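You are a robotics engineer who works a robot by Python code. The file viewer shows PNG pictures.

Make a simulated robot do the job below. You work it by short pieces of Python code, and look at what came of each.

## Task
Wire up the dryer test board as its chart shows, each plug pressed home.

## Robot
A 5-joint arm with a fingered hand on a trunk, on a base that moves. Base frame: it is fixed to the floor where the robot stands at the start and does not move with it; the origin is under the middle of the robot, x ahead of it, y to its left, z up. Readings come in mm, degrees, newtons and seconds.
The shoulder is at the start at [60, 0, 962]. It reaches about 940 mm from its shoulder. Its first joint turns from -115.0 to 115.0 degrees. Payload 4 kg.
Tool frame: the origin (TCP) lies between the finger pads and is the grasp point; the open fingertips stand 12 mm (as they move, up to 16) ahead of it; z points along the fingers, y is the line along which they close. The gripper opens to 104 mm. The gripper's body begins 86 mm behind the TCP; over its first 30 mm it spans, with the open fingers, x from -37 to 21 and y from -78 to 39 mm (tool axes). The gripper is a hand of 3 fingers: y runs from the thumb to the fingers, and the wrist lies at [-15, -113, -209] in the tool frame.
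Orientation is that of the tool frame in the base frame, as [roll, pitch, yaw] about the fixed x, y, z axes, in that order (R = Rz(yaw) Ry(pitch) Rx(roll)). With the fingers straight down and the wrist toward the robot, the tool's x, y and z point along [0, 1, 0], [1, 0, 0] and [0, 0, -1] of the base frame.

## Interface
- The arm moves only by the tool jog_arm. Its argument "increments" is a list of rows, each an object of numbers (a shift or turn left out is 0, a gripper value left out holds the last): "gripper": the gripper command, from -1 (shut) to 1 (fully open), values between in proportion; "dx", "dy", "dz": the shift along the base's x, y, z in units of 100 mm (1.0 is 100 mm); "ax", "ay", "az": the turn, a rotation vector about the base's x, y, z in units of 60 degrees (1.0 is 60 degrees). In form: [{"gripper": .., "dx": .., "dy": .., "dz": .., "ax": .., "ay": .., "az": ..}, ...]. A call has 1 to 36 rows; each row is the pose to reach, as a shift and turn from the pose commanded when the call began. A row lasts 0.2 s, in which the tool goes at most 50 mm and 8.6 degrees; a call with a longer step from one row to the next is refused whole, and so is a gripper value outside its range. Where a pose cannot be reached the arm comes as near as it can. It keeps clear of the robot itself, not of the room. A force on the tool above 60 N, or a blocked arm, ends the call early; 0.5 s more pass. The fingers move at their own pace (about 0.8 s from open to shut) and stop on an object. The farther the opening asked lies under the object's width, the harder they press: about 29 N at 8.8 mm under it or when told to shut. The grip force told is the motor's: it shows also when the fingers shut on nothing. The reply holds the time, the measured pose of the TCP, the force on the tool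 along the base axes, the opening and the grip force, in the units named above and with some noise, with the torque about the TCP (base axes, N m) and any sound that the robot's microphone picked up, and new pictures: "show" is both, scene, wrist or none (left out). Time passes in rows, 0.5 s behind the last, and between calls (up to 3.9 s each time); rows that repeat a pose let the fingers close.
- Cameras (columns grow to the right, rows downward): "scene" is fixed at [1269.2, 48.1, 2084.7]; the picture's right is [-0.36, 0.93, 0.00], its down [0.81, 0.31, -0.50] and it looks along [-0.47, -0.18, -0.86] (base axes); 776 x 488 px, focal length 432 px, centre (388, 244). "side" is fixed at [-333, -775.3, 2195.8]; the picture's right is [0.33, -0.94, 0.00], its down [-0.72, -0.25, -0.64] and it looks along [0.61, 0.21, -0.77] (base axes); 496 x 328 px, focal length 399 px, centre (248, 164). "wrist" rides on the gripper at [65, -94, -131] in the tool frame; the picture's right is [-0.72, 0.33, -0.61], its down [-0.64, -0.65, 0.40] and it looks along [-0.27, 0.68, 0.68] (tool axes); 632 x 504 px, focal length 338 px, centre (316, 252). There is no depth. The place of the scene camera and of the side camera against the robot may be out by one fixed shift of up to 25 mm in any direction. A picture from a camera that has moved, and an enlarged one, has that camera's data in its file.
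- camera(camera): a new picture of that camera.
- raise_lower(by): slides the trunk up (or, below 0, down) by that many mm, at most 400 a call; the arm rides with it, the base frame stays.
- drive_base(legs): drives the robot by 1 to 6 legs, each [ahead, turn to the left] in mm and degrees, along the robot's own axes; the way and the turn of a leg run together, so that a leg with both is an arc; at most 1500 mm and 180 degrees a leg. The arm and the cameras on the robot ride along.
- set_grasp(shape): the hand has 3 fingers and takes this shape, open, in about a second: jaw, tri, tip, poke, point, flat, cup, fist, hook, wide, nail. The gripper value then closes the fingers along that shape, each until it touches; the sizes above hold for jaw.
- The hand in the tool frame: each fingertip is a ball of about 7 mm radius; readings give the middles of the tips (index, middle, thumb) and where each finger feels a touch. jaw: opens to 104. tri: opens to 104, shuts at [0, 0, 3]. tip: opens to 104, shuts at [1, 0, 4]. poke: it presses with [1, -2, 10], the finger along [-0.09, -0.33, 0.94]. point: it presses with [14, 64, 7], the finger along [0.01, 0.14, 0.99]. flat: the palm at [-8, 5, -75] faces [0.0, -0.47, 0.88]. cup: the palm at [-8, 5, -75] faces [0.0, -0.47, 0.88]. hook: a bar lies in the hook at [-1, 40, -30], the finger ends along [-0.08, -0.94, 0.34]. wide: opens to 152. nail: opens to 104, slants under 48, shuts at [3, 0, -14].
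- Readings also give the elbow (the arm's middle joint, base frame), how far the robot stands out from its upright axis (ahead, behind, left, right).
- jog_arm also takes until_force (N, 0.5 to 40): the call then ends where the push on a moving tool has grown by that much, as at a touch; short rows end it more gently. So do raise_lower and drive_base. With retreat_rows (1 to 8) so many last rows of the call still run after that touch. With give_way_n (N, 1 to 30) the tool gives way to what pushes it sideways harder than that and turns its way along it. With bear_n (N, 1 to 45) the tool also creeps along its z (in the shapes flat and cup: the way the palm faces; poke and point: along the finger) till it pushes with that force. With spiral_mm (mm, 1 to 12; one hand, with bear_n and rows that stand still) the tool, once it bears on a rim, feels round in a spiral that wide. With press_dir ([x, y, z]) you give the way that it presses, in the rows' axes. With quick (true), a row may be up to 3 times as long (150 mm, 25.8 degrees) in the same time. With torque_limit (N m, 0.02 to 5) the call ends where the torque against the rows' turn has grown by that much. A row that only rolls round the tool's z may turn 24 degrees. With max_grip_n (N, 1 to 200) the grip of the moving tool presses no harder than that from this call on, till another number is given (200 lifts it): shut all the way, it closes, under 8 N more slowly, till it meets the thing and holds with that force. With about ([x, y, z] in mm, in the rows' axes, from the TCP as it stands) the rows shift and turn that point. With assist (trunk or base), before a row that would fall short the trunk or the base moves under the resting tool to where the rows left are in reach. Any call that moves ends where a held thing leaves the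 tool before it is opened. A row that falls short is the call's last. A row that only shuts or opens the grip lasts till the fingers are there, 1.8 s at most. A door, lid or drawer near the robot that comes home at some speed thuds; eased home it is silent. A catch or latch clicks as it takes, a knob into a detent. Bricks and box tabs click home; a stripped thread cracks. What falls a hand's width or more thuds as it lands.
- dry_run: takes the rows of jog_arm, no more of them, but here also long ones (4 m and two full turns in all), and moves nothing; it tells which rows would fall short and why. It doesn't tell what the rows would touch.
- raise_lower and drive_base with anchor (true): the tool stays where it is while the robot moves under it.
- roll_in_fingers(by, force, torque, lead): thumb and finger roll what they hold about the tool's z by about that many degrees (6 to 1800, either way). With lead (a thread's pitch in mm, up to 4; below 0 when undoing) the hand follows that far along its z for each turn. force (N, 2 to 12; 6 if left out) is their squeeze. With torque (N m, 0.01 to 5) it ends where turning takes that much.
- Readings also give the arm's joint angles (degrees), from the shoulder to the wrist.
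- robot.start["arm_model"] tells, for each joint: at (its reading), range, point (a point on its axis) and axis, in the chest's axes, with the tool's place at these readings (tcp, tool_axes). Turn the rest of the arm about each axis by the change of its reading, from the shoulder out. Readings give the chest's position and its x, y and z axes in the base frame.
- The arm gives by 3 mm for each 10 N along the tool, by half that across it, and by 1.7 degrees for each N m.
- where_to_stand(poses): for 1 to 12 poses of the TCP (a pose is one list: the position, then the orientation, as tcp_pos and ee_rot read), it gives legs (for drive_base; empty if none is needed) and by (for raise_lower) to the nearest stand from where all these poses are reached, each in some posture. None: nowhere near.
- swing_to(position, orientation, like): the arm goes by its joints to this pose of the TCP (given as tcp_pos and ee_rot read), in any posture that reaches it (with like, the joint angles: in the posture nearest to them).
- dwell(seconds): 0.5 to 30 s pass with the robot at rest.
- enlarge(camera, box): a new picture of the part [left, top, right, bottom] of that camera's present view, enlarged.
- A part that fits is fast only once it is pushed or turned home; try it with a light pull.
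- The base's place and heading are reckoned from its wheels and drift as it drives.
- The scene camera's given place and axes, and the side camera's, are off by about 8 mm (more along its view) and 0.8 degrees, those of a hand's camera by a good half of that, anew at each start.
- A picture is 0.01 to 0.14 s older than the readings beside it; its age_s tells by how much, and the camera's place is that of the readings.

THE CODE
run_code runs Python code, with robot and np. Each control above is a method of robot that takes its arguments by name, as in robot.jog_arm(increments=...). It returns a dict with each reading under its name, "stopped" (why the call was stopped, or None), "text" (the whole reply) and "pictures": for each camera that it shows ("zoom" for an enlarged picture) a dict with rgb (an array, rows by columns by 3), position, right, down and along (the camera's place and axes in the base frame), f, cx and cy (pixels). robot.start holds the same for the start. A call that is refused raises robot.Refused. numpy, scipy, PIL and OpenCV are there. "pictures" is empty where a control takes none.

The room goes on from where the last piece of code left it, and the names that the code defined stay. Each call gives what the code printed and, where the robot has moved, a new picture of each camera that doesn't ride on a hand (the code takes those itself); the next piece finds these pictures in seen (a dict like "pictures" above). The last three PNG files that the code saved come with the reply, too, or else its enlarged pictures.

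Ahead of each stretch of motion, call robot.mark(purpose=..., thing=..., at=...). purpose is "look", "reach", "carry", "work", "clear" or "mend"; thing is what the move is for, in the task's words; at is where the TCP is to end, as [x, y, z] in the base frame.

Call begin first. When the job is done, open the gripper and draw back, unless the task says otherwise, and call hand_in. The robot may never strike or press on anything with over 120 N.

Request:
begin()

```text
The code runs in /workdir/runs/start0.
time: 0.0
tcp_pos: [565.1, 365.7, 1202.1]
ee_rot: [180.0, 0.0, 124.4]
wrist_force: [0.6, 0.5, -0.4]
moment: [0.03, 0.01, -0.01]
grip_width: 103.7
finger_force: 0.1
shape: jaw
fingertips: [[6.3, 57.4, 2.8], [-10.6, 59.4, 3.6], [-0.6, -59.0, 1.9]]
joint angles: [-34.6, 28.9, 0.0, 38.4, 0.0, 75.7, 0.2]
elbow: [221.0, 115.5, 1239.9]
trunk travel left (down, up): [-475.0, 515.0]
robot x, y, heading: [0.5, 1.3, -0.3]
stands out: [638.0, 286.0, 415.0, 326.0]
chest position: [0.1, 0.6, 962.7]
chest axes: [[1.0, 0.0, 0.0], [0.0, 1.0, -0.0002], [0.0, 0.0002, 1.0]]
at 0 s; pictures: scene, side
```

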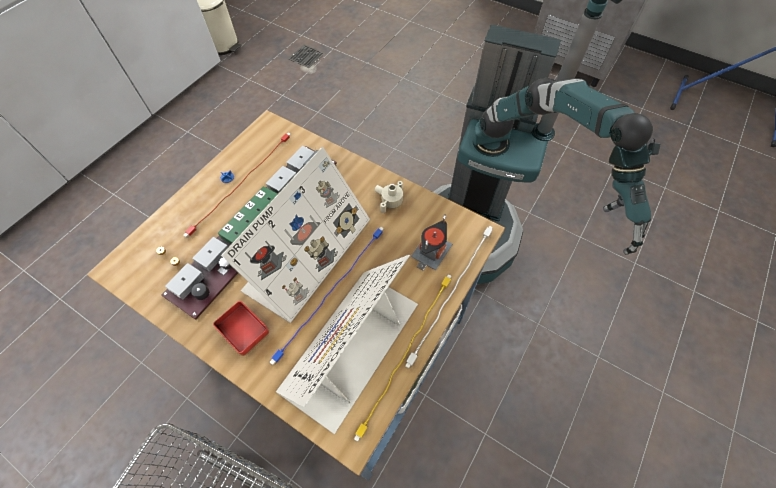

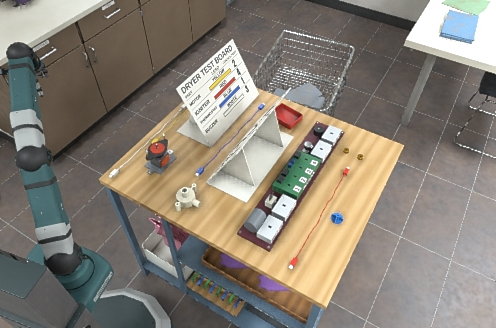

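```python
from PIL import Image
import json
print(robot.start.keys())
print(robot.start['arm_model'])
def save(p,name):
    Image.fromarray(np.asarray(p['rgb']).astype(np.uint8)).save(name)
def cam(p): return {k:v for k,v in p.items() if k!='rgb'}
for k,p in robot.start['pictures'].items(): print(k,cam(p))
r=robot.enlarge(camera='side',box=[165,30,275,150]); z1=r['pictures']['zoom']; save(z1,'a.png'); print(cam(z1), z1['rgb'].shape)
r=robot.enlarge(camera='side',box=[230,110,370,280]); z2=r['pictures']['zoom']; save(z2,'b.png')
r=robot.enlarge(camera='scene',box=[140,120,340,330]); z3=r['pictures']['zoom']; save(z3,'c.png')
```

```text
dict_keys(['stopped', 'text', 'time', 'tcp_pos', 'ee_rot', 'wrist_force', 'moment', 'grip_width', 'finger_force', 'shape', 'fingertips', 'joint angles', 'elbow', 'trunk travel left (down, up)', 'robot x, y, heading', 'stands out', 'chest position', 'chest axes', 'pictures', 'arm_model'])
{'at': [-34.58, 28.95, 0.0, 38.38, 0.0, 75.66, 0.16], 'range': [[-112.0, 112.0], [-18.0, 155.0], [0.0, 0.0], [2.0, 147.0], [0.0, 0.0], [-115.0, 115.0], [-172.0, 172.0]], 'point': [[60.0, -0.1, -99.9], [60.0, -0.2, 0.1], [100.5, 27.8, 89.2], [222.1, 111.6, 279.0], [296.5, 162.8, 357.2], [479.7, 289.1, 450.2], [514.4, 313.0, 394.3]], 'axis': [[0.0, 0.0002, -1.0], [-0.5675, 0.8234, 0.0001], [0.0, 0.0, 0.0], [-0.5675, 0.8234, 0.0001], [0.0, 0.0, 0.0], [-0.5675, 0.8234, 0.0001], [0.4956, 0.3417, -0.7985]], 'slides': [False, False, False, False, False, False, False], 'tcp': [564.6, 366.0, 241.0], 'tool_axes': [[-0.5657, 0.8246, 0.0018], [0.8246, 0.5657, 0.0002], [-0.0008, 0.0016, -1.0]]}
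scene {'position': array([1269.2,   48.1, 2084.7]), 'right': array([-0.3564,  0.9343,  0.    ]), 'down': array([ 0.8068,  0.3078, -0.5043]), 'along': array([-0.4711, -0.1797, -0.8636]), 'f': 431.7, 'cx': 388.0, 'cy': 244.0, 'age_s': 0.03}
wrist {'position': array([ 452.2,  366.3, 1334.4]), 'right': array([ 0.6756, -0.4099,  0.6129]), 'down': array([-0.1764, -0.8969, -0.4055]), 'along': array([ 0.7159,  0.1658, -0.6782]), 'f': 337.9, 'cx': 316.0, 'cy': 252.0, 'age_s': 0.034}
side {'position': array([-333. , -775.3, 2195.8]), 'right': array([ 0.331 , -0.9436,  0.    ]), 'down': array([-0.7231, -0.2536, -0.6425]), 'along': array([ 0.6063,  0.2127, -0.7662]), 'f': 398.9, 'cx': 248.0, 'cy': 164.0, 'age_s': 0.044}
{'position': array([-333. , -775.3, 2195.8]), 'right': array([ 0.331 , -0.9436,  0.    ]), 'down': array([-0.7231, -0.2536, -0.6425]), 'along': array([ 0.6063,  0.2127, -0.7662]), 'f': 1090.4, 'cx': 324.5, 'cy': 366.3, 'age_s': 0.044} (328, 496, 3)
at 0 s; pictures: a.png, b.png, c.png
```

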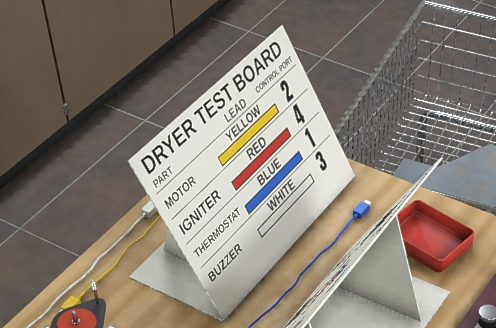

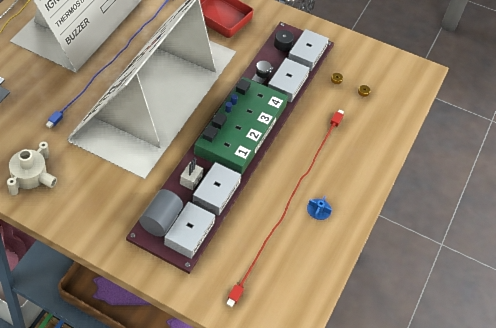

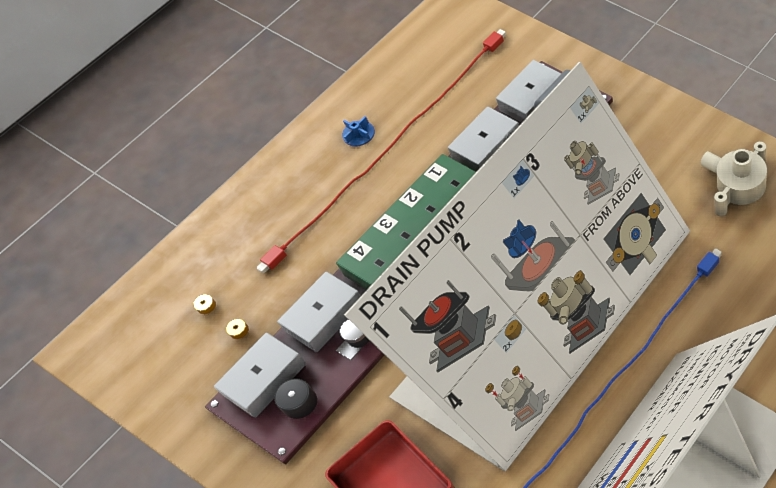

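```python
def zoom(camera,box,name=None,scale=1):
    r=robot.enlarge(camera=camera,box=[int(b) for b in box]); z=r['pictures']['zoom']
    if name:
        im=Image.fromarray(np.asarray(z['rgb']).astype(np.uint8))
        if scale!=1: im=im.resize((int(im.width*scale),int(im.height*scale)),Image.LANCZOS)
        im.save(name)
    return z
za=zoom('side',[228,190,311,245],'a.png',2)
zb=zoom('side',[255,145,338,200],'b.png',2)
zc=zoom('side',[280,115,363,170],'c.png',2)
print(cam(za),cam(zb),cam(zc))
```

```text
{'position': array([-333. , -775.3, 2195.8]), 'right': array([ 0.331 , -0.9436,  0.    ]), 'down': array([-0.7231, -0.2536, -0.6425]), 'along': array([ 0.6063,  0.2127, -0.7662]), 'f': 2379.0, 'cx': 119.8, 'cy': -155.1, 'age_s': 0.044} {'position': array([-333. , -775.3, 2195.8]), 'right': array([ 0.331 , -0.9436,  0.    ]), 'down': array([-0.7231, -0.2536, -0.6425]), 'along': array([ 0.6063,  0.2127, -0.7662]), 'f': 2379.0, 'cx': -41.2, 'cy': 113.3, 'age_s': 0.044} {'position': array([-333. , -775.3, 2195.8]), 'right': array([ 0.331 , -0.9436,  0.    ]), 'down': array([-0.7231, -0.2536, -0.6425]), 'along': array([ 0.6063,  0.2127, -0.7662]), 'f': 2379.0, 'cx': -190.3, 'cy': 292.2, 'age_s': 0.044}
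at 0 s; pictures: a.png, b.png, c.png
```

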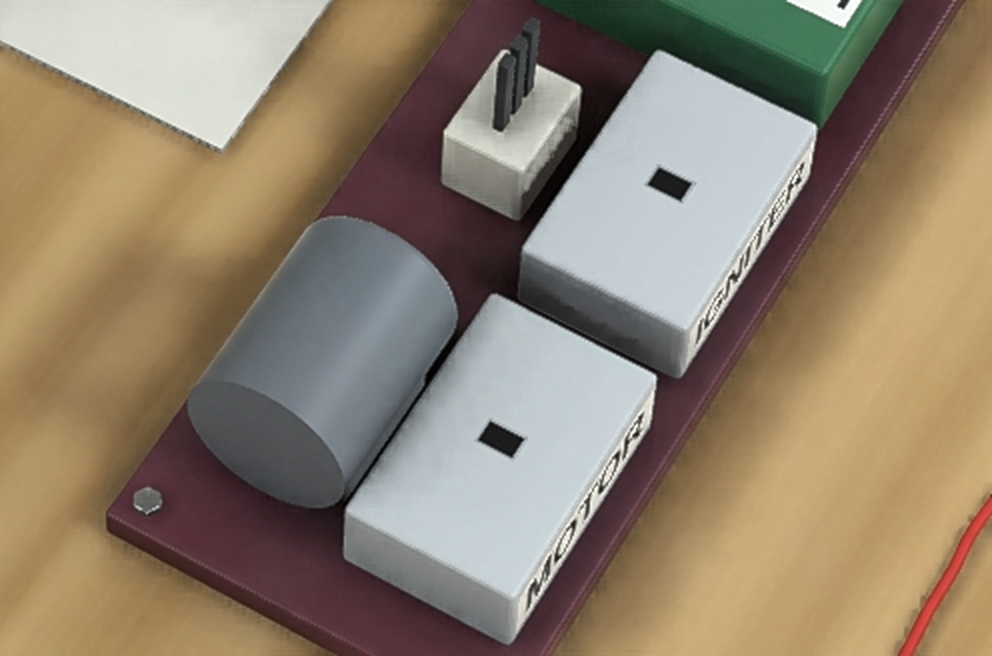

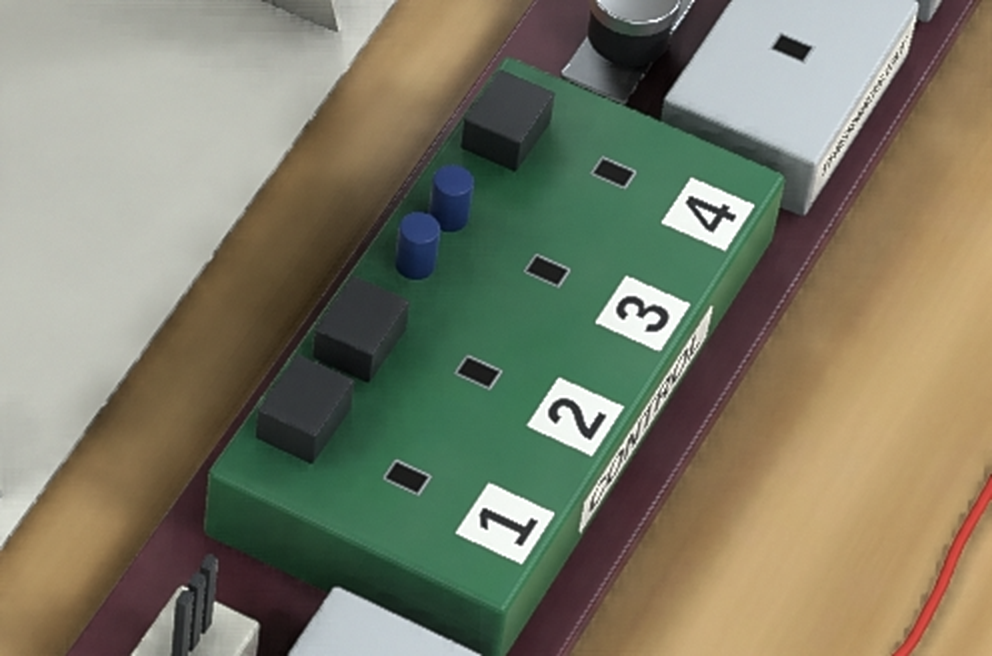

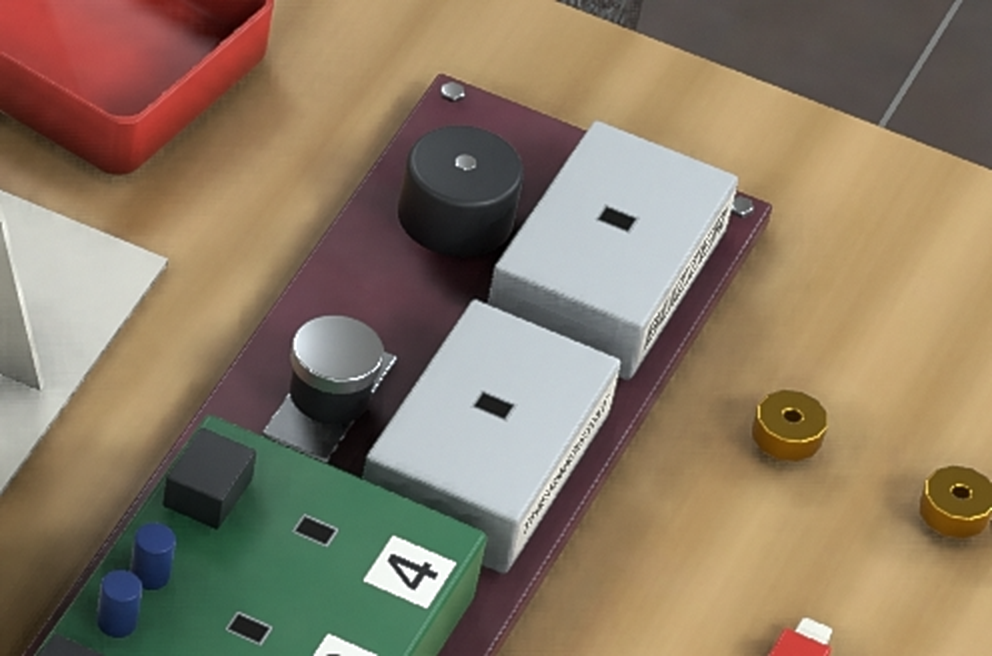

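```python
def tile(zs,name,cols=2,scale=1):
    ims=[Image.fromarray(np.asarray(z['rgb']).astype(np.uint8)) for z in zs]
    w,h=ims[0].size; w=int(w*scale);h=int(h*scale)
    rows=(len(ims)+cols-1)//cols
    T=Image.new('RGB',(w*cols,h*rows))
    for i,im in enumerate(ims): T.paste(im.resize((w,h),Image.LANCZOS),((i%cols)*w,(i//cols)*h))
    T.save(name)
def zat(camera,u,v,w=64):
    W,H={'scene':(776,488),'side':(496,328),'wrist':(632,504)}[camera]
    h=w*H/W
    l=min(max(0,u-w/2),W-w); t=min(max(0,v-h/2),H-h)
    return zoom(camera,[round(l),round(t),round(l+w),round(t+h)])
pl_scene={'red_near':(286,138),'red_far':(189,232),'blue_near':(378,233),'blue_far':(277,357),'yel_near':(446,281),'yel_far':(361,431),'wh_near':(487,232),'wh_far':(411,360)}
Zs={k:zat('scene',*v,w=64) for k,v in pl_scene.items()}
ks=list(Zs)
tile([Zs[k] for k in ks[:4]],'a.png'); tile([Zs[k] for k in ks[4:]],'b.png')
for k in ks: print(k,Zs[k]['f'],Zs[k]['cx'],Zs[k]['cy'])
pl_side={'red_near':(293,263),'red_far':(346,172),'blue_near':(199,172),'blue_far':(261,106),'wh_near':(114,173),'yel_near':(147,138)}
Zd={k:zat('side',*v,w=48) for k,v in pl_side.items()}
tile(list(Zd.values()),'c.png',cols=3)
for k in Zd: print(k,Zd[k]['f'],Zd[k]['cx'],Zd[k]['cy'])
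```

```text
red_near 5234.7 1624.8 1529.2
red_far 5234.7 2800.9 389.5
blue_near 5234.7 509.2 377.4
blue_far 5234.7 1733.9 -1126.1
yel_near 5234.7 -315.2 -204.6
yel_far 5234.7 715.4 -2023.4
wh_near 5234.7 -812.4 389.5
wh_far 5234.7 109.1 -1162.5
red_near 4088.9 -213.2 -850.8
red_far 4088.9 -756.5 82.0
blue_near 4088.9 750.2 82.0
blue_far 4088.9 114.8 758.5
wh_near 4088.9 1621.5 71.8
yel_near 4088.9 1283.2 430.5
at 0 s; pictures: a.png, b.png, c.png
```

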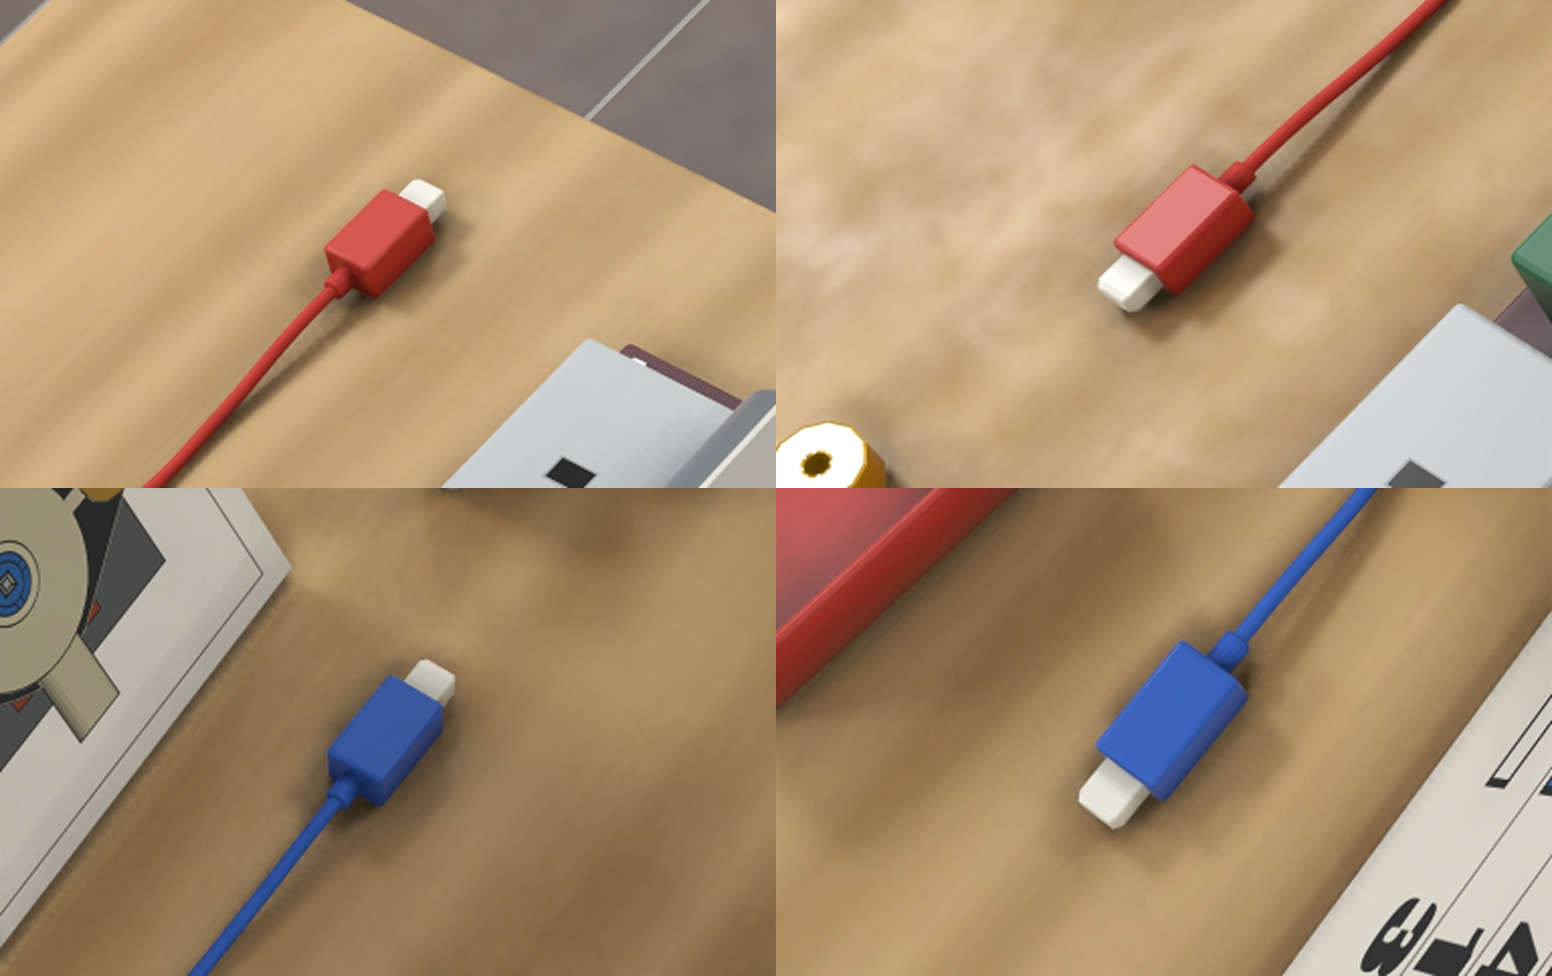

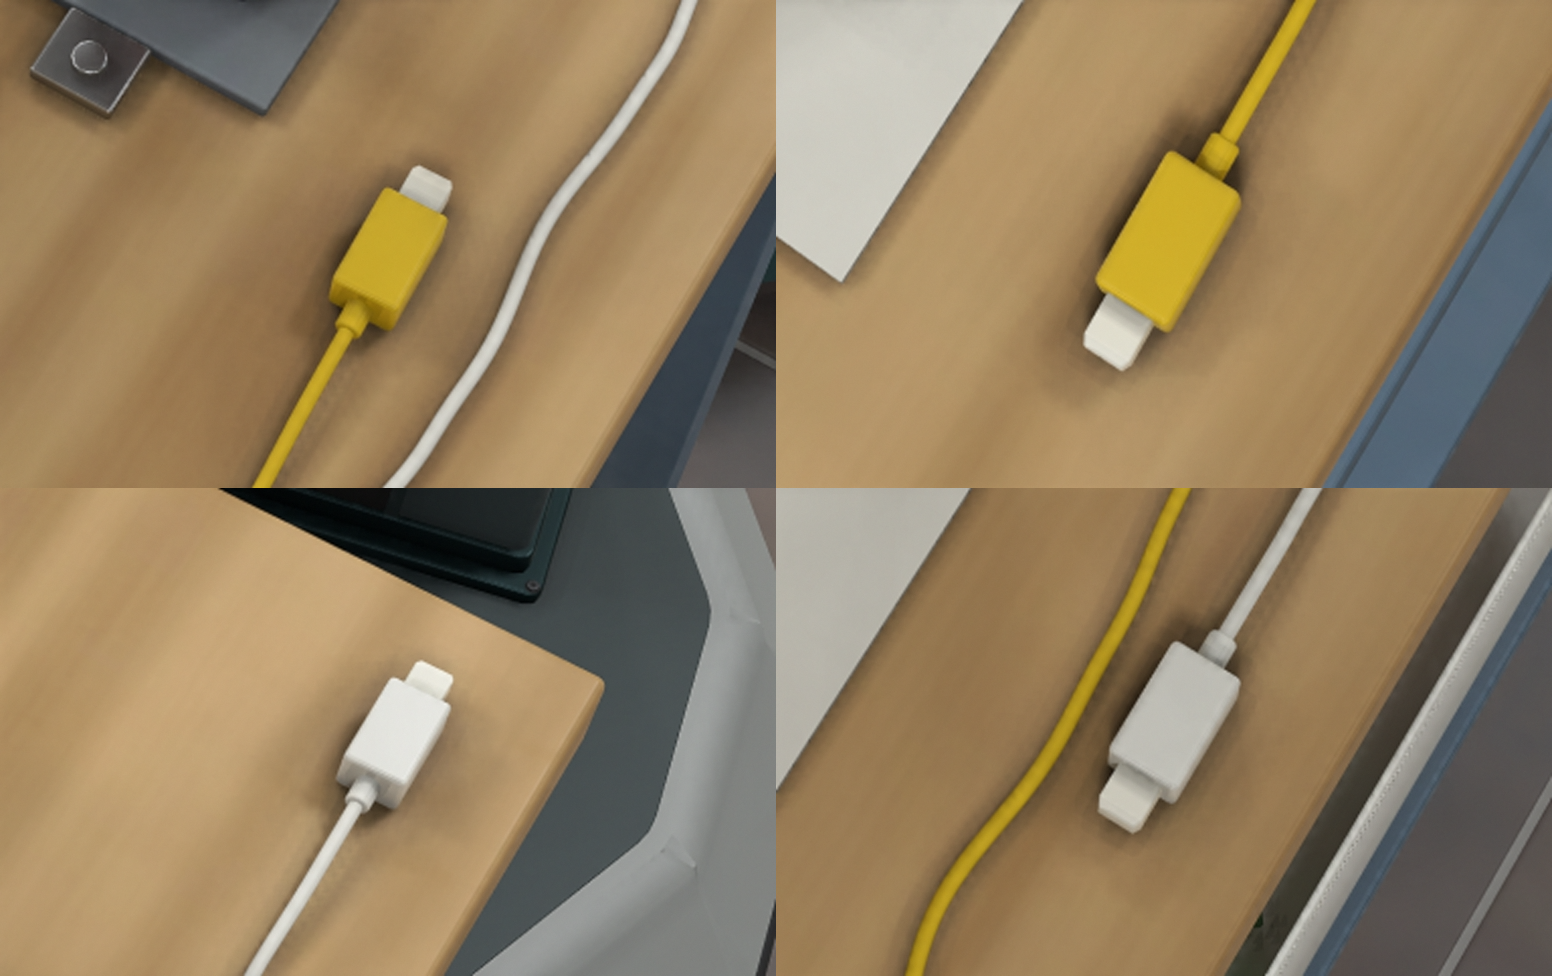

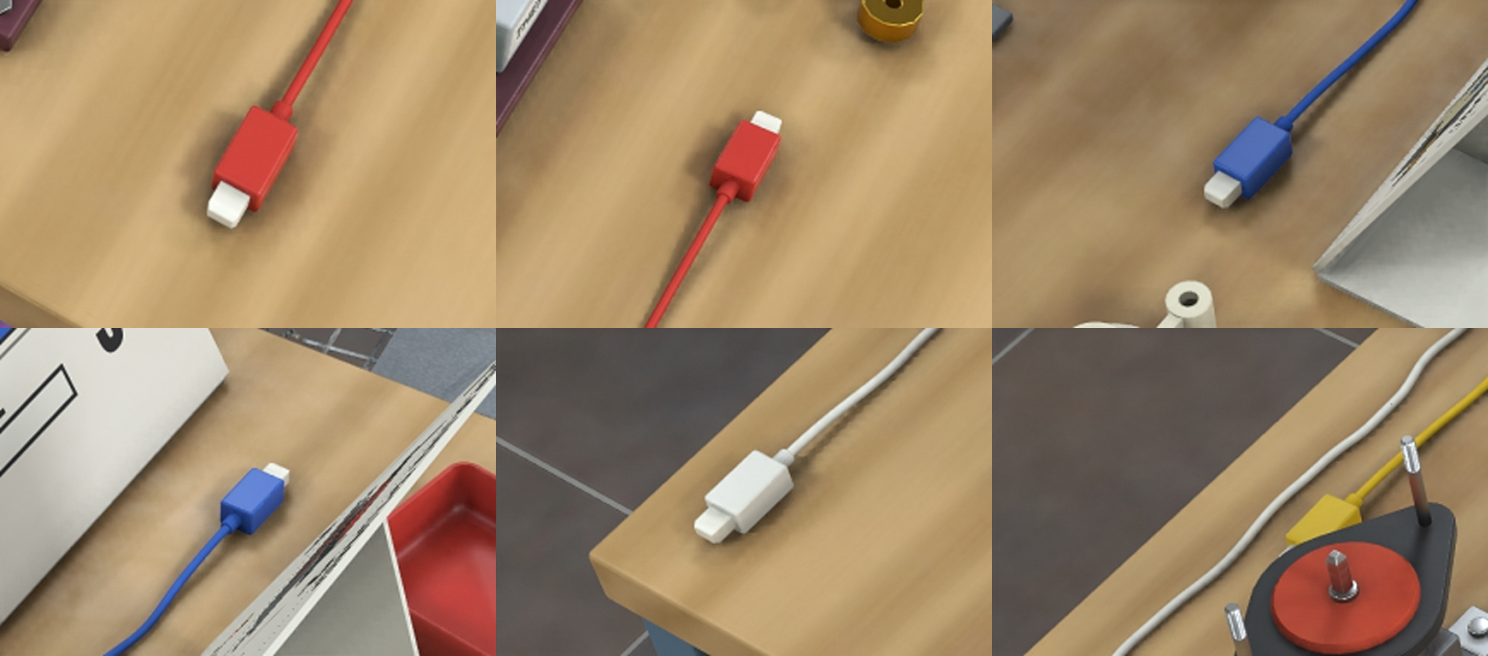

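```python
def ray(p,u,v):
    d=np.array(p['right'])*(u-p['cx'])/p['f']+np.array(p['down'])*(v-p['cy'])/p['f']+np.array(p['along'])
    return np.array(p['position'],float),d/np.linalg.norm(d)
def proj(p,X):
    X=np.asarray(X,float)-np.array(p['position'])
    z=X@np.array(p['along'])
    return np.stack([p['cx']+p['f']*(X@np.array(p['right']))/z,p['cy']+p['f']*(X@np.array(p['down']))/z],-1)
def tri(rays):
    A=np.zeros((3,3));b=np.zeros(3)
    for o,d in rays:
        M=np.eye(3)-np.outer(d,d);A+=M;b+=M@o
    X=np.linalg.solve(A,b)
    return X,[np.linalg.norm((np.eye(3)-np.outer(d,d))@(X-o)) for o,d in rays]
def onz(p,u,v,z):
    o,d=ray(p,u,v); return o+d*(z-o[2])/d[2]
S0=robot.start['pictures']['scene']; D0=robot.start['pictures']['side']; W0=robot.start['pictures']['wrist']
save(W0,'a.png')
print(proj(S0,robot.start['tcp_pos']),proj(D0,robot.start['tcp_pos']))
zh=zat('scene',625,210,w=170); save(zh,'b.png'); print(cam(zh))
zh2=zat('side',30,90,w=140); tile([zh2],'c.png',cols=1,scale=2); print(cam(zh2))
print(tri([ray(Zs['red_near'],380,230),ray(Zd['red_near'],255,150)]))
print(tri([ray(Zs['red_far'],1176-776,217),ray(Zd['red_far'],747-496,155)]))
print(tri([ray(Zs['blue_near'],385,727-488),ray(Zd['blue_near'],1250-992,148)]))
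print(tri([ray(Zs['blue_far'],1166-776,706-488),ray(Zd['blue_far'],251,492-328)]))
print(tri([ray(Zs['wh_near'],396,730-488),ray(Zd['wh_near'],745-496,482-328)]))
```

```text
[616.03014226 233.50129794] [47.23998077 86.64003074]
{'position': array([1269.2,   48.1, 2084.7]), 'right': array([-0.3564,  0.9343,  0.    ]), 'down': array([ 0.8068,  0.3078, -0.5043]), 'along': array([-0.4711, -0.1797, -0.8636]), 'f': 1970.7, 'cx': -693.8, 'cy': 399.2, 'age_s': 0.03}
{'position': array([-333. , -775.3, 2195.8]), 'right': array([ 0.331 , -0.9436,  0.    ]), 'down': array([-0.7231, -0.2536, -0.6425]), 'along': array([ 0.6063,  0.2127, -0.7662]), 'f': 1413.3, 'cx': 878.6, 'cy': 426.2, 'age_s': 0.044}
(array([ 325.3794489 , -717.88636834,  897.66053737]), [np.float64(2.854400391168711), np.float64(2.8544003911686913)])
(array([ 798.70930964, -818.14289411,  894.25541141]), [np.float64(2.617893231411623), np.float64(2.6178932314116685)])
(array([ 593.64049885, -241.2127873 ,  900.82611665]), [np.float64(3.5193396870408797), np.float64(3.519339687040941)])
(array([1062.13605559, -356.48626821,  898.16009196]), [np.float64(2.435768332384746), np.float64(2.435768332384704)])
(array([465.26671923,  89.81252467, 903.46614532]), [np.float64(4.342556414771266), np.float64(4.342556414771368)])
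at 0 s; pictures: a.png, b.png, c.png
```

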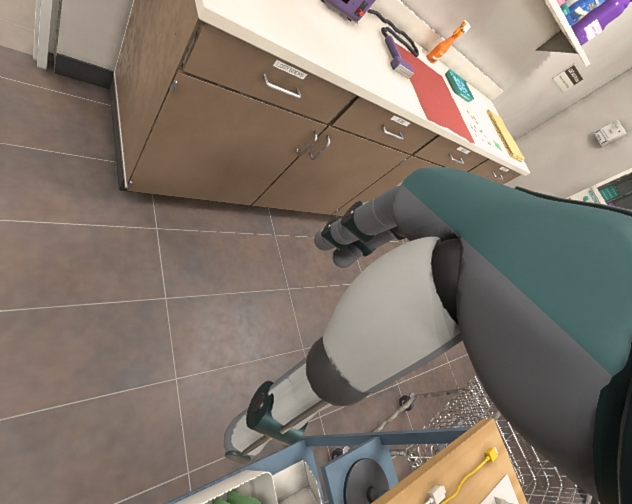

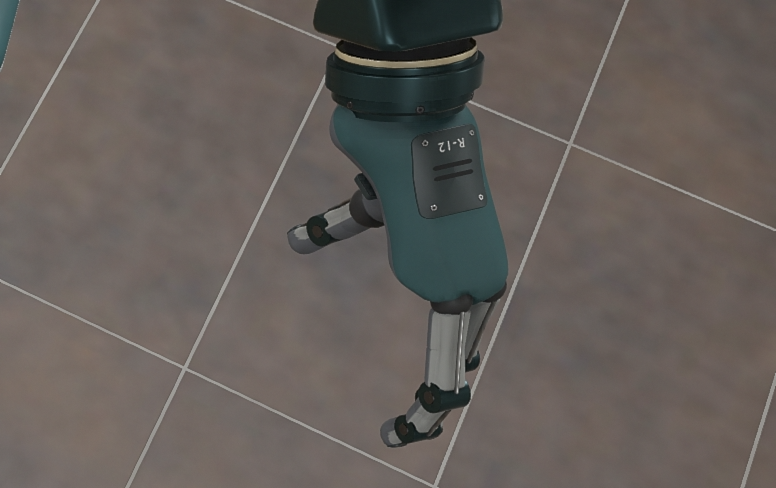

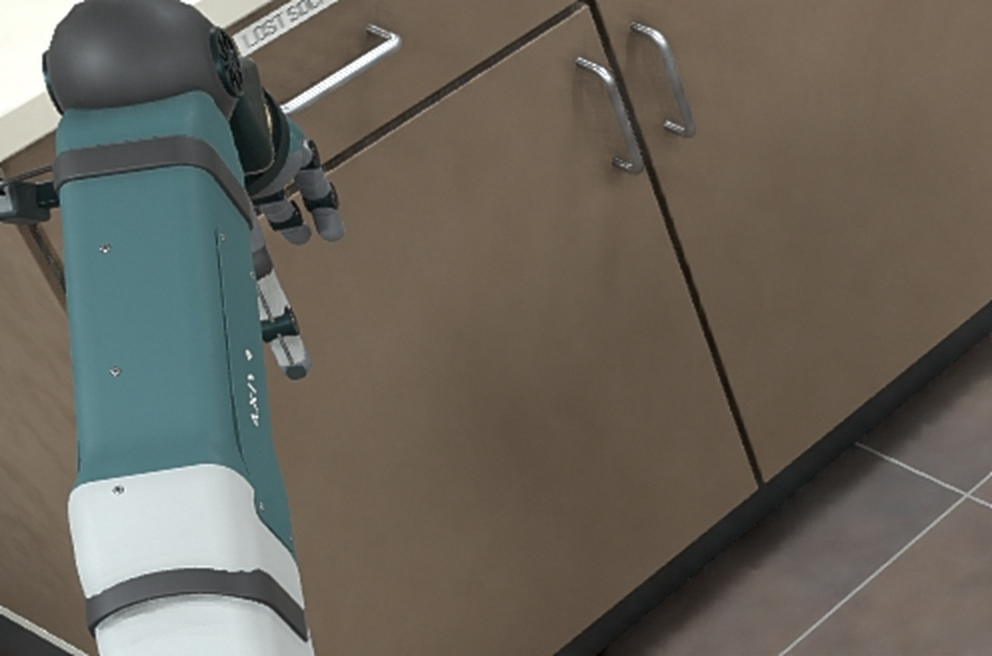

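```python
from scipy.spatial.transform import Rotation as Rot
def Rm(rpy): return Rot.from_euler('xyz',rpy,degrees=True).as_matrix()
R0=Rm(robot.start['ee_rot']); t0=np.array(robot.start['tcp_pos'])
tips=np.array(robot.start['fingertips'])@R0.T+t0
print(proj(zh,tips),proj(zh2,tips)*2,proj(W0,tips))
sa=zoom('scene',[240,140,350,210],'a.png',1.5)
sb=zoom('scene',[200,185,310,255],'b.png',1.5)
sc=zoom('scene',[145,240,265,320],'c.png',1.5)
```

```text
[[410.91288925 444.2243885 ]
 [382.24881928 455.0500794 ]
 [290.86789802 263.17322473]] [[330.1007069  246.6400198 ]
 [362.38432596 240.71757539]
 [331.40287519 375.11850743]] [[328.69493727 242.23218575]
 [347.56844362 257.89239748]
 [252.99401582 441.88169786]]
at 0 s; pictures: a.png, b.png, c.png
```

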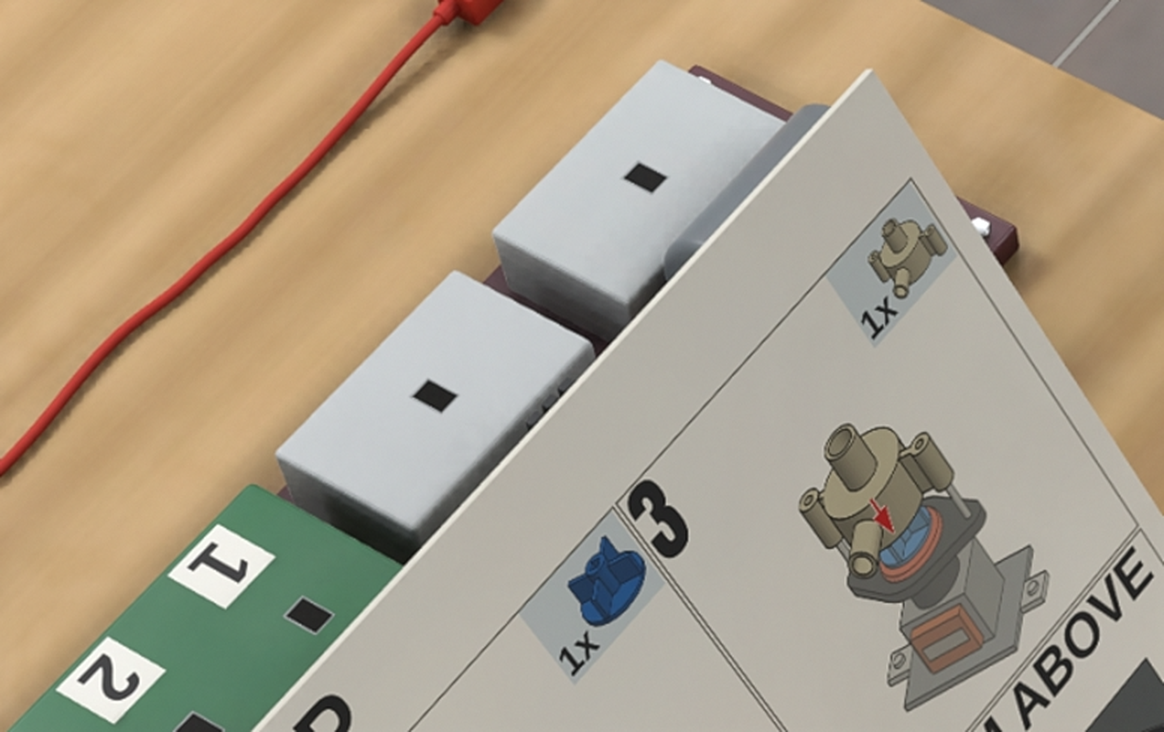

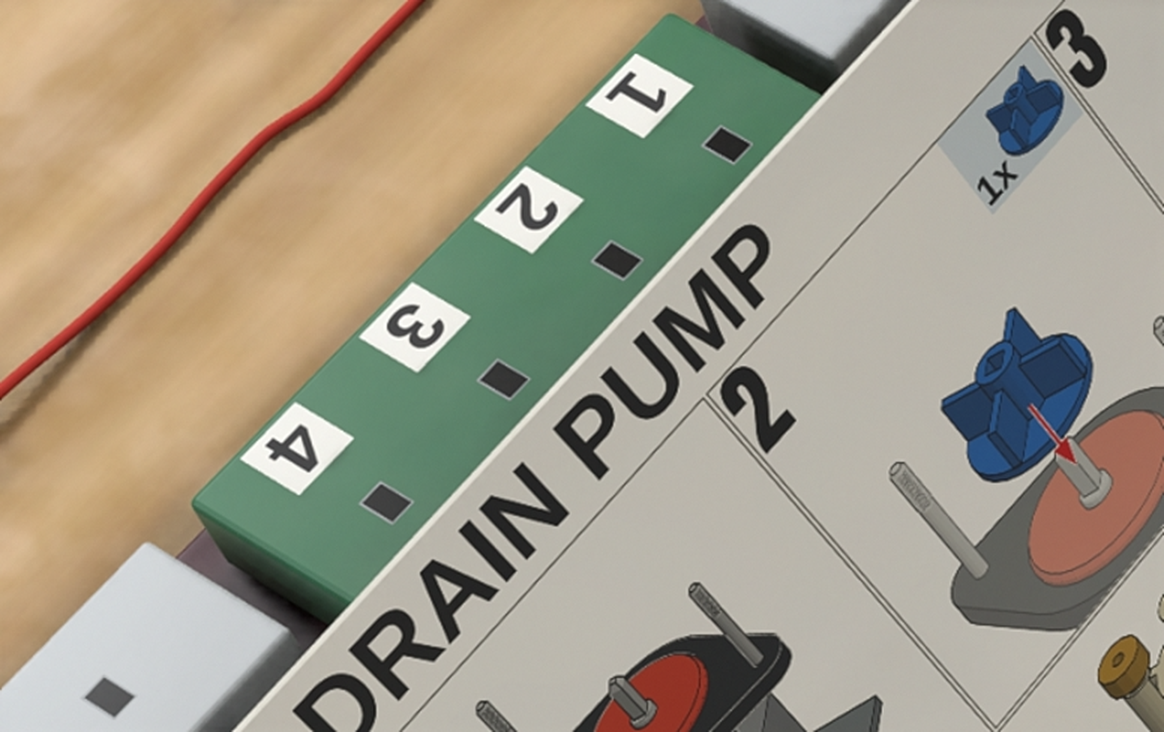

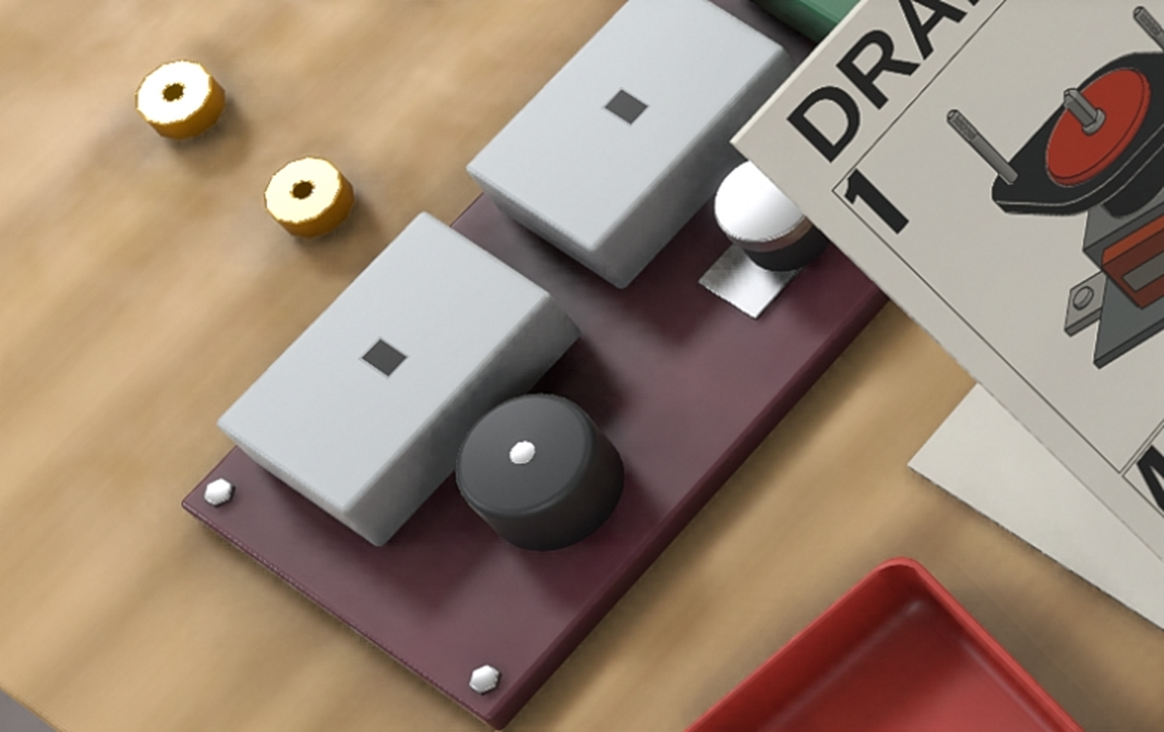

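```python
def nrm(p,u,v,s=1):
    # normalised camera coords (pixel centres)
    return np.array([(u/s-p['cx'])/p['f'],(v/s-p['cy'])/p['f']])
C={}
def add(n,a,b): C[n]=(a,b)
add('motor',nrm(sa,645.5,177.5,1.5),nrm(za,501.5,439,2))
add('igniter',nrm(sa,435.5,396,1.5),nrm(za,670,184,2))
add('p1',nrm(sb,727.5,145.5,1.5),nrm(zb,407.5,477,2))
add('p2',nrm(sb,617,260.5,1.5),nrm(zb,479,372,2))
add('p3',nrm(sb,503.5,379.5,1.5),nrm(zb,547.5,270.5,2))
add('p4',nrm(sb,386,502.5,1.5),nrm(zb,613,173,2))
add('thermo',nrm(sc,626.5,106,1.5),nrm(zc,494,404.5,2))
add('buzzer',nrm(sc,384,357.5,1.5),nrm(zc,617,218.5,2))
add('nut1',nrm(sc,174,92,1.5),nrm(zc,960,491,2))
add('nut2',nrm(sc,303,189,1.5),nrm(zc,792,415,2))
add('buzz_top',nrm(sc,522,452,1.5),nrm(zc,465,161,2))
add('screwFL',nrm(sc,483,678,1.5),nrm(zc,452,90,2))
add('screwFR',nrm(sc,218,491,1.5),nrm(zc,742,205,2))
add('screwNL',nrm(sa,980,226,1.5),nrm(za,147,499,2))
add('ign_c',nrm(sa,455,271,1.5),nrm(za,686,322,2))
def nray(p,n):
    d=np.array(p['right'])*n[0]+np.array(p['down'])*n[1]+np.array(p['along']); return np.array(p['position'],float),d/np.linalg.norm(d)
for k,(a,b) in C.items():
    X,e=tri([nray(S0,a),nray(D0,b)]); print(k,X.round(1),np.round(e[0],1))
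s1=zoom('scene',[190,135,420,330],'a.png',1.5)
s2=zoom('scene',[255,205,515,480],'b.png',1.5)
d1=zoom('side',[95,30,315,215],'c.png',2.5)
```

```text
motor [ 415.1 -601.4  928.1] 3.1
igniter [ 523.1 -623.8  927.4] 2.8
p1 [ 619.3 -616.1  933.1] 2.6
p2 [ 670.3 -626.9  932.9] 2.5
p3 [ 721.3 -637.5  932.7] 2.4
p4 [ 772.3 -648.1  932.3] 2.5
thermo [ 857.1 -693.3  926.1] 1.9
buzzer [ 965.2 -715.9  925. ] 1.9
nut1 [ 898.  -859.9  898. ] 2.0
nut2 [ 914.3 -795.8  898.4] 2.0
buzz_top [ 977.4 -655.8  923.8] 2.2
screwFL [1042.1 -639.7  896.7] 2.2
screwFR [1017.8 -758.   895.8] 1.8
screwNL [ 373.8 -500.1  901.1] 3.2
ign_c [ 474.3 -642.7  928. ] 2.5
at 0 s; pictures: a.png, b.png, c.png
```

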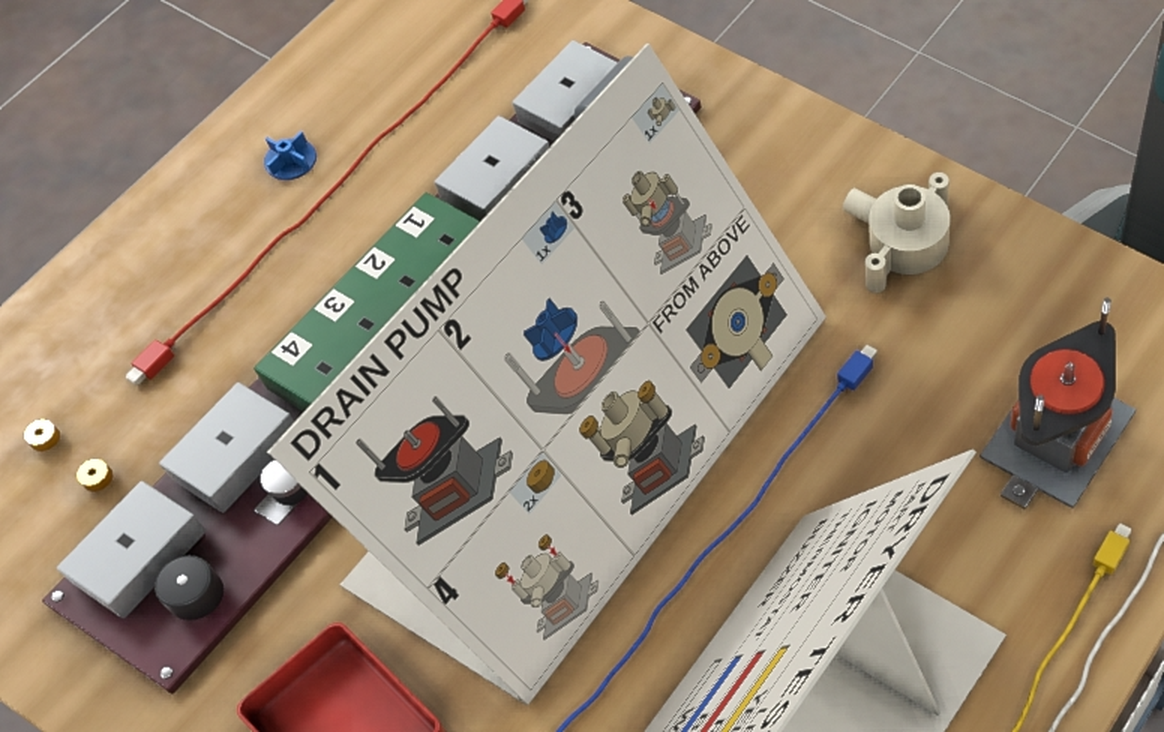

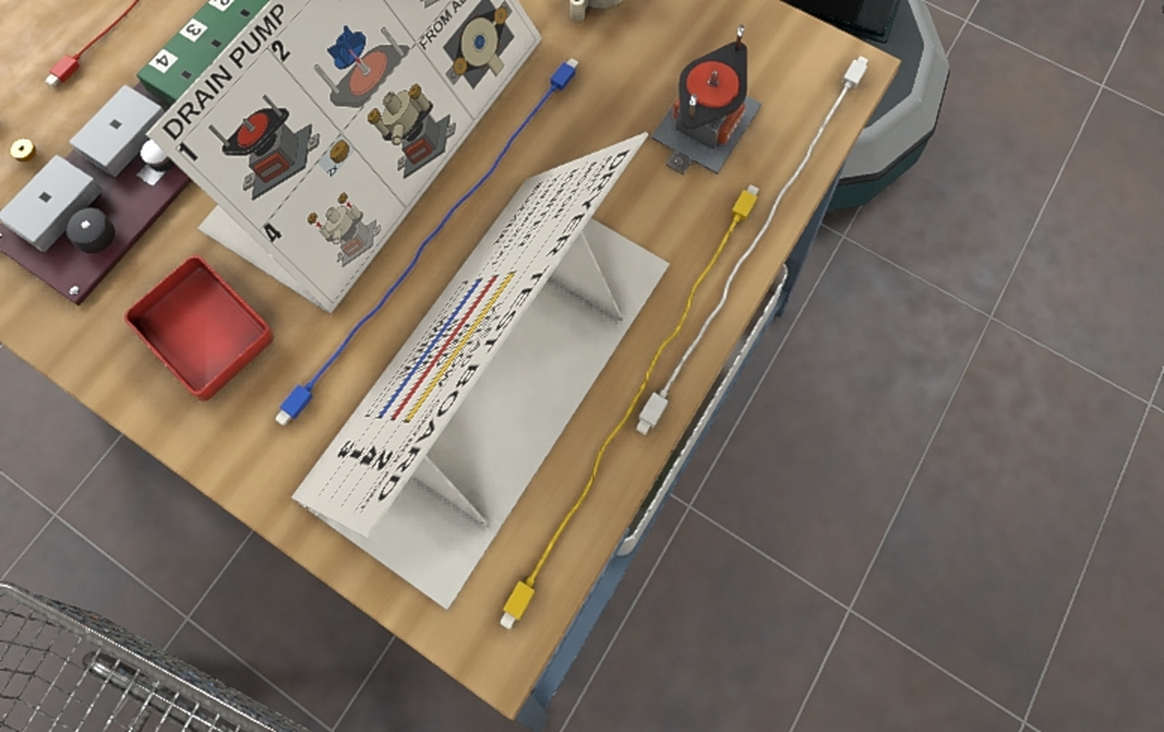

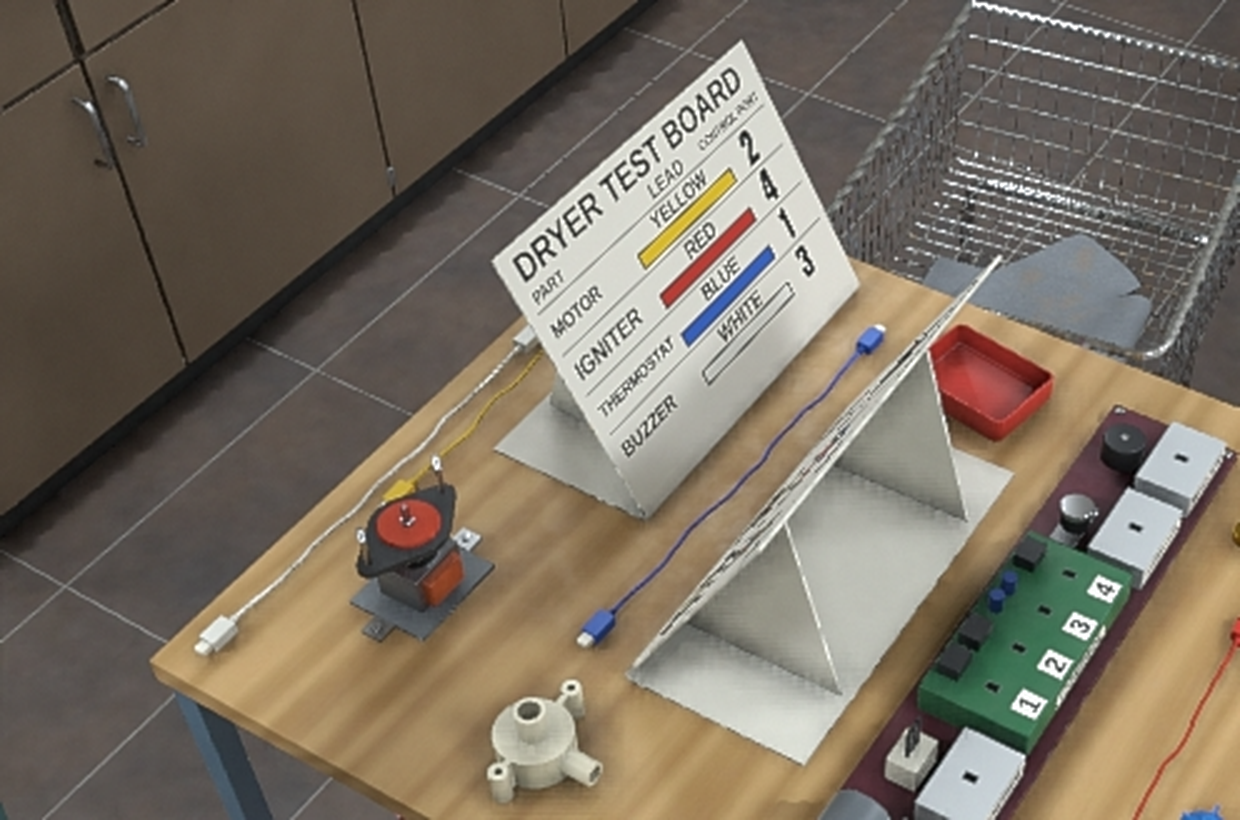

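```python
add('pumpchart_topN',nrm(s1,648,44,1.5),None)
add('pumpchart_topF',nrm(s1,269,447,1.5),nrm(d1,1000,257,2.5))
add('pumpchart_botN',nrm(s1,825,319,1.5),nrm(d1,627,676,2.5))
add('pumpchart_backF',nrm(s1,341,584,1.5),nrm(d1,1013,472,2.5))
add('dry_topN',nrm(s2,646,133,1.5),nrm(d1,493,260,2.5))
add('dry_topF',nrm(s2,367,537,1.5),nrm(d1,743,41,2.5))
add('dry_botF',nrm(s2,292,497,1.5),nrm(d1,859,286,2.5))
add('dry_backN',nrm(s2,668,264,1.5),nrm(d1,495,449,2.5))
add('tableNL',nrm(s2,900,61,1.5),nrm(d1,150,660,2.5))
add('housing',nrm(s1,909,196,1.5),nrm(d1,529,710,2.5))
add('stud1',nrm(s1,1107,301,1.5),nrm(d1,361,533,2.5))
add('stud2',nrm(s1,1039,400,1.5),nrm(d1,437,459,2.5))
add('tableNR',nrm(S0,267,111),nrm(D0,328,307))
add('tableFR',nrm(S0,88,274),nrm(D0,404,146))
P={}
for k,(a,b) in C.items():
    if b is None: continue
    X,e=tri([nray(S0,a),nray(D0,b)]); P[k]=X; print(k,X.round(1),np.round(e[0],1))
print('topN',onz(s1,648/1.5,44/1.5,P['pumpchart_topF'][2]))
print('botF',onz(s1,529/1.5,703/1.5,886),'backN',onz(d1,805/2.5,765/2.5,886))
print('dry botN',onz(d1,645/2.5,518/2.5,888),'dry backF',onz(s2,447/1.5,608/1.5,888))
print('tableFL',onz(s2,513/1.5,719/1.5,888))
print('yel',onz(Zs['yel_near'],392,245,902),onz(Zs['yel_far'],1168-776,232,900),'wh far',onz(Zs['wh_far'],1175-776,713-488,901))
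print('tray',[onz(s2,u/1.5,v/1.5,920).round() for u,v in [(195,255),(126,318),(200,396),(270,332)]])
sF=zoom('scene',[300,0,776,300],'a.png',1.5)
dF=zoom('side',[0,130,300,328],'b.png',2)
```

```text
motor [ 415.1 -601.4  928.1] 3.1
igniter [ 523.1 -623.8  927.4] 2.8
p1 [ 619.3 -616.1  933.1] 2.6
p2 [ 670.3 -626.9  932.9] 2.5
p3 [ 721.3 -637.5  932.7] 2.4
p4 [ 772.3 -648.1  932.3] 2.5
thermo [ 857.1 -693.3  926.1] 1.9
buzzer [ 965.2 -715.9  925. ] 1.9
nut1 [ 898.  -859.9  898. ] 2.0
nut2 [ 914.3 -795.8  898.4] 2.0
buzz_top [ 977.4 -655.8  923.8] 2.2
screwFL [1042.1 -639.7  896.7] 2.2
screwFR [1017.8 -758.   895.8] 1.8
screwNL [ 373.8 -500.1  901.1] 3.2
ign_c [ 474.3 -642.7  928. ] 2.5
pumpchart_topF [ 932.9 -517.4 1151.8] 2.0
pumpchart_botN [ 551.6 -287.5  889.9] 2.8
pumpchart_backF [ 926.1 -555.8  888.1] 2.3
dry_topN [ 771.3  -83.6 1154.7] 2.7
dry_topF [1182.5 -168.9 1150.9] 0.0
dry_botF [1149.8 -315.4  888.5] 2.2
dry_backN [778.  -42.9 890.2] 3.1
tableNL [421.2 138.3 889.6] 4.6
housing [ 445.  -247.7  955.8] 3.9
stud1 [ 533.1  -48.6 1019. ] 2.9
stud2 [ 638.9  -70.2 1018.8] 3.0
tableNR [ 213.7 -864.8  878.7] 0.4
tableFR [ 1043.7 -1035.9   876.4] 1.5
topN [ 524.2233413  -437.79399262 1151.8386981 ]
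botF [ 962.11087243 -371.20453406  886.        ] backN [ 513.50884628 -473.10719968  886.        ]
dry botN [ 740.74033905 -222.99498629  888.        ] dry backF [1188.92370039 -129.35709998  888.        ]
tableFL [1253.03496607  -33.69615707  888.        ]
yel [682.41748605  12.83595181 902.        ] [1157.98671726  -66.77021947  900.        ] wh far [940.43060157  -6.94222518 901.        ]
tray [array([ 966., -528.,  920.]), array([1054., -559.,  920.]), array([1099., -443.,  920.]), array([1013., -410.,  920.])]
at 0 s; pictures: a.png, b.png
```

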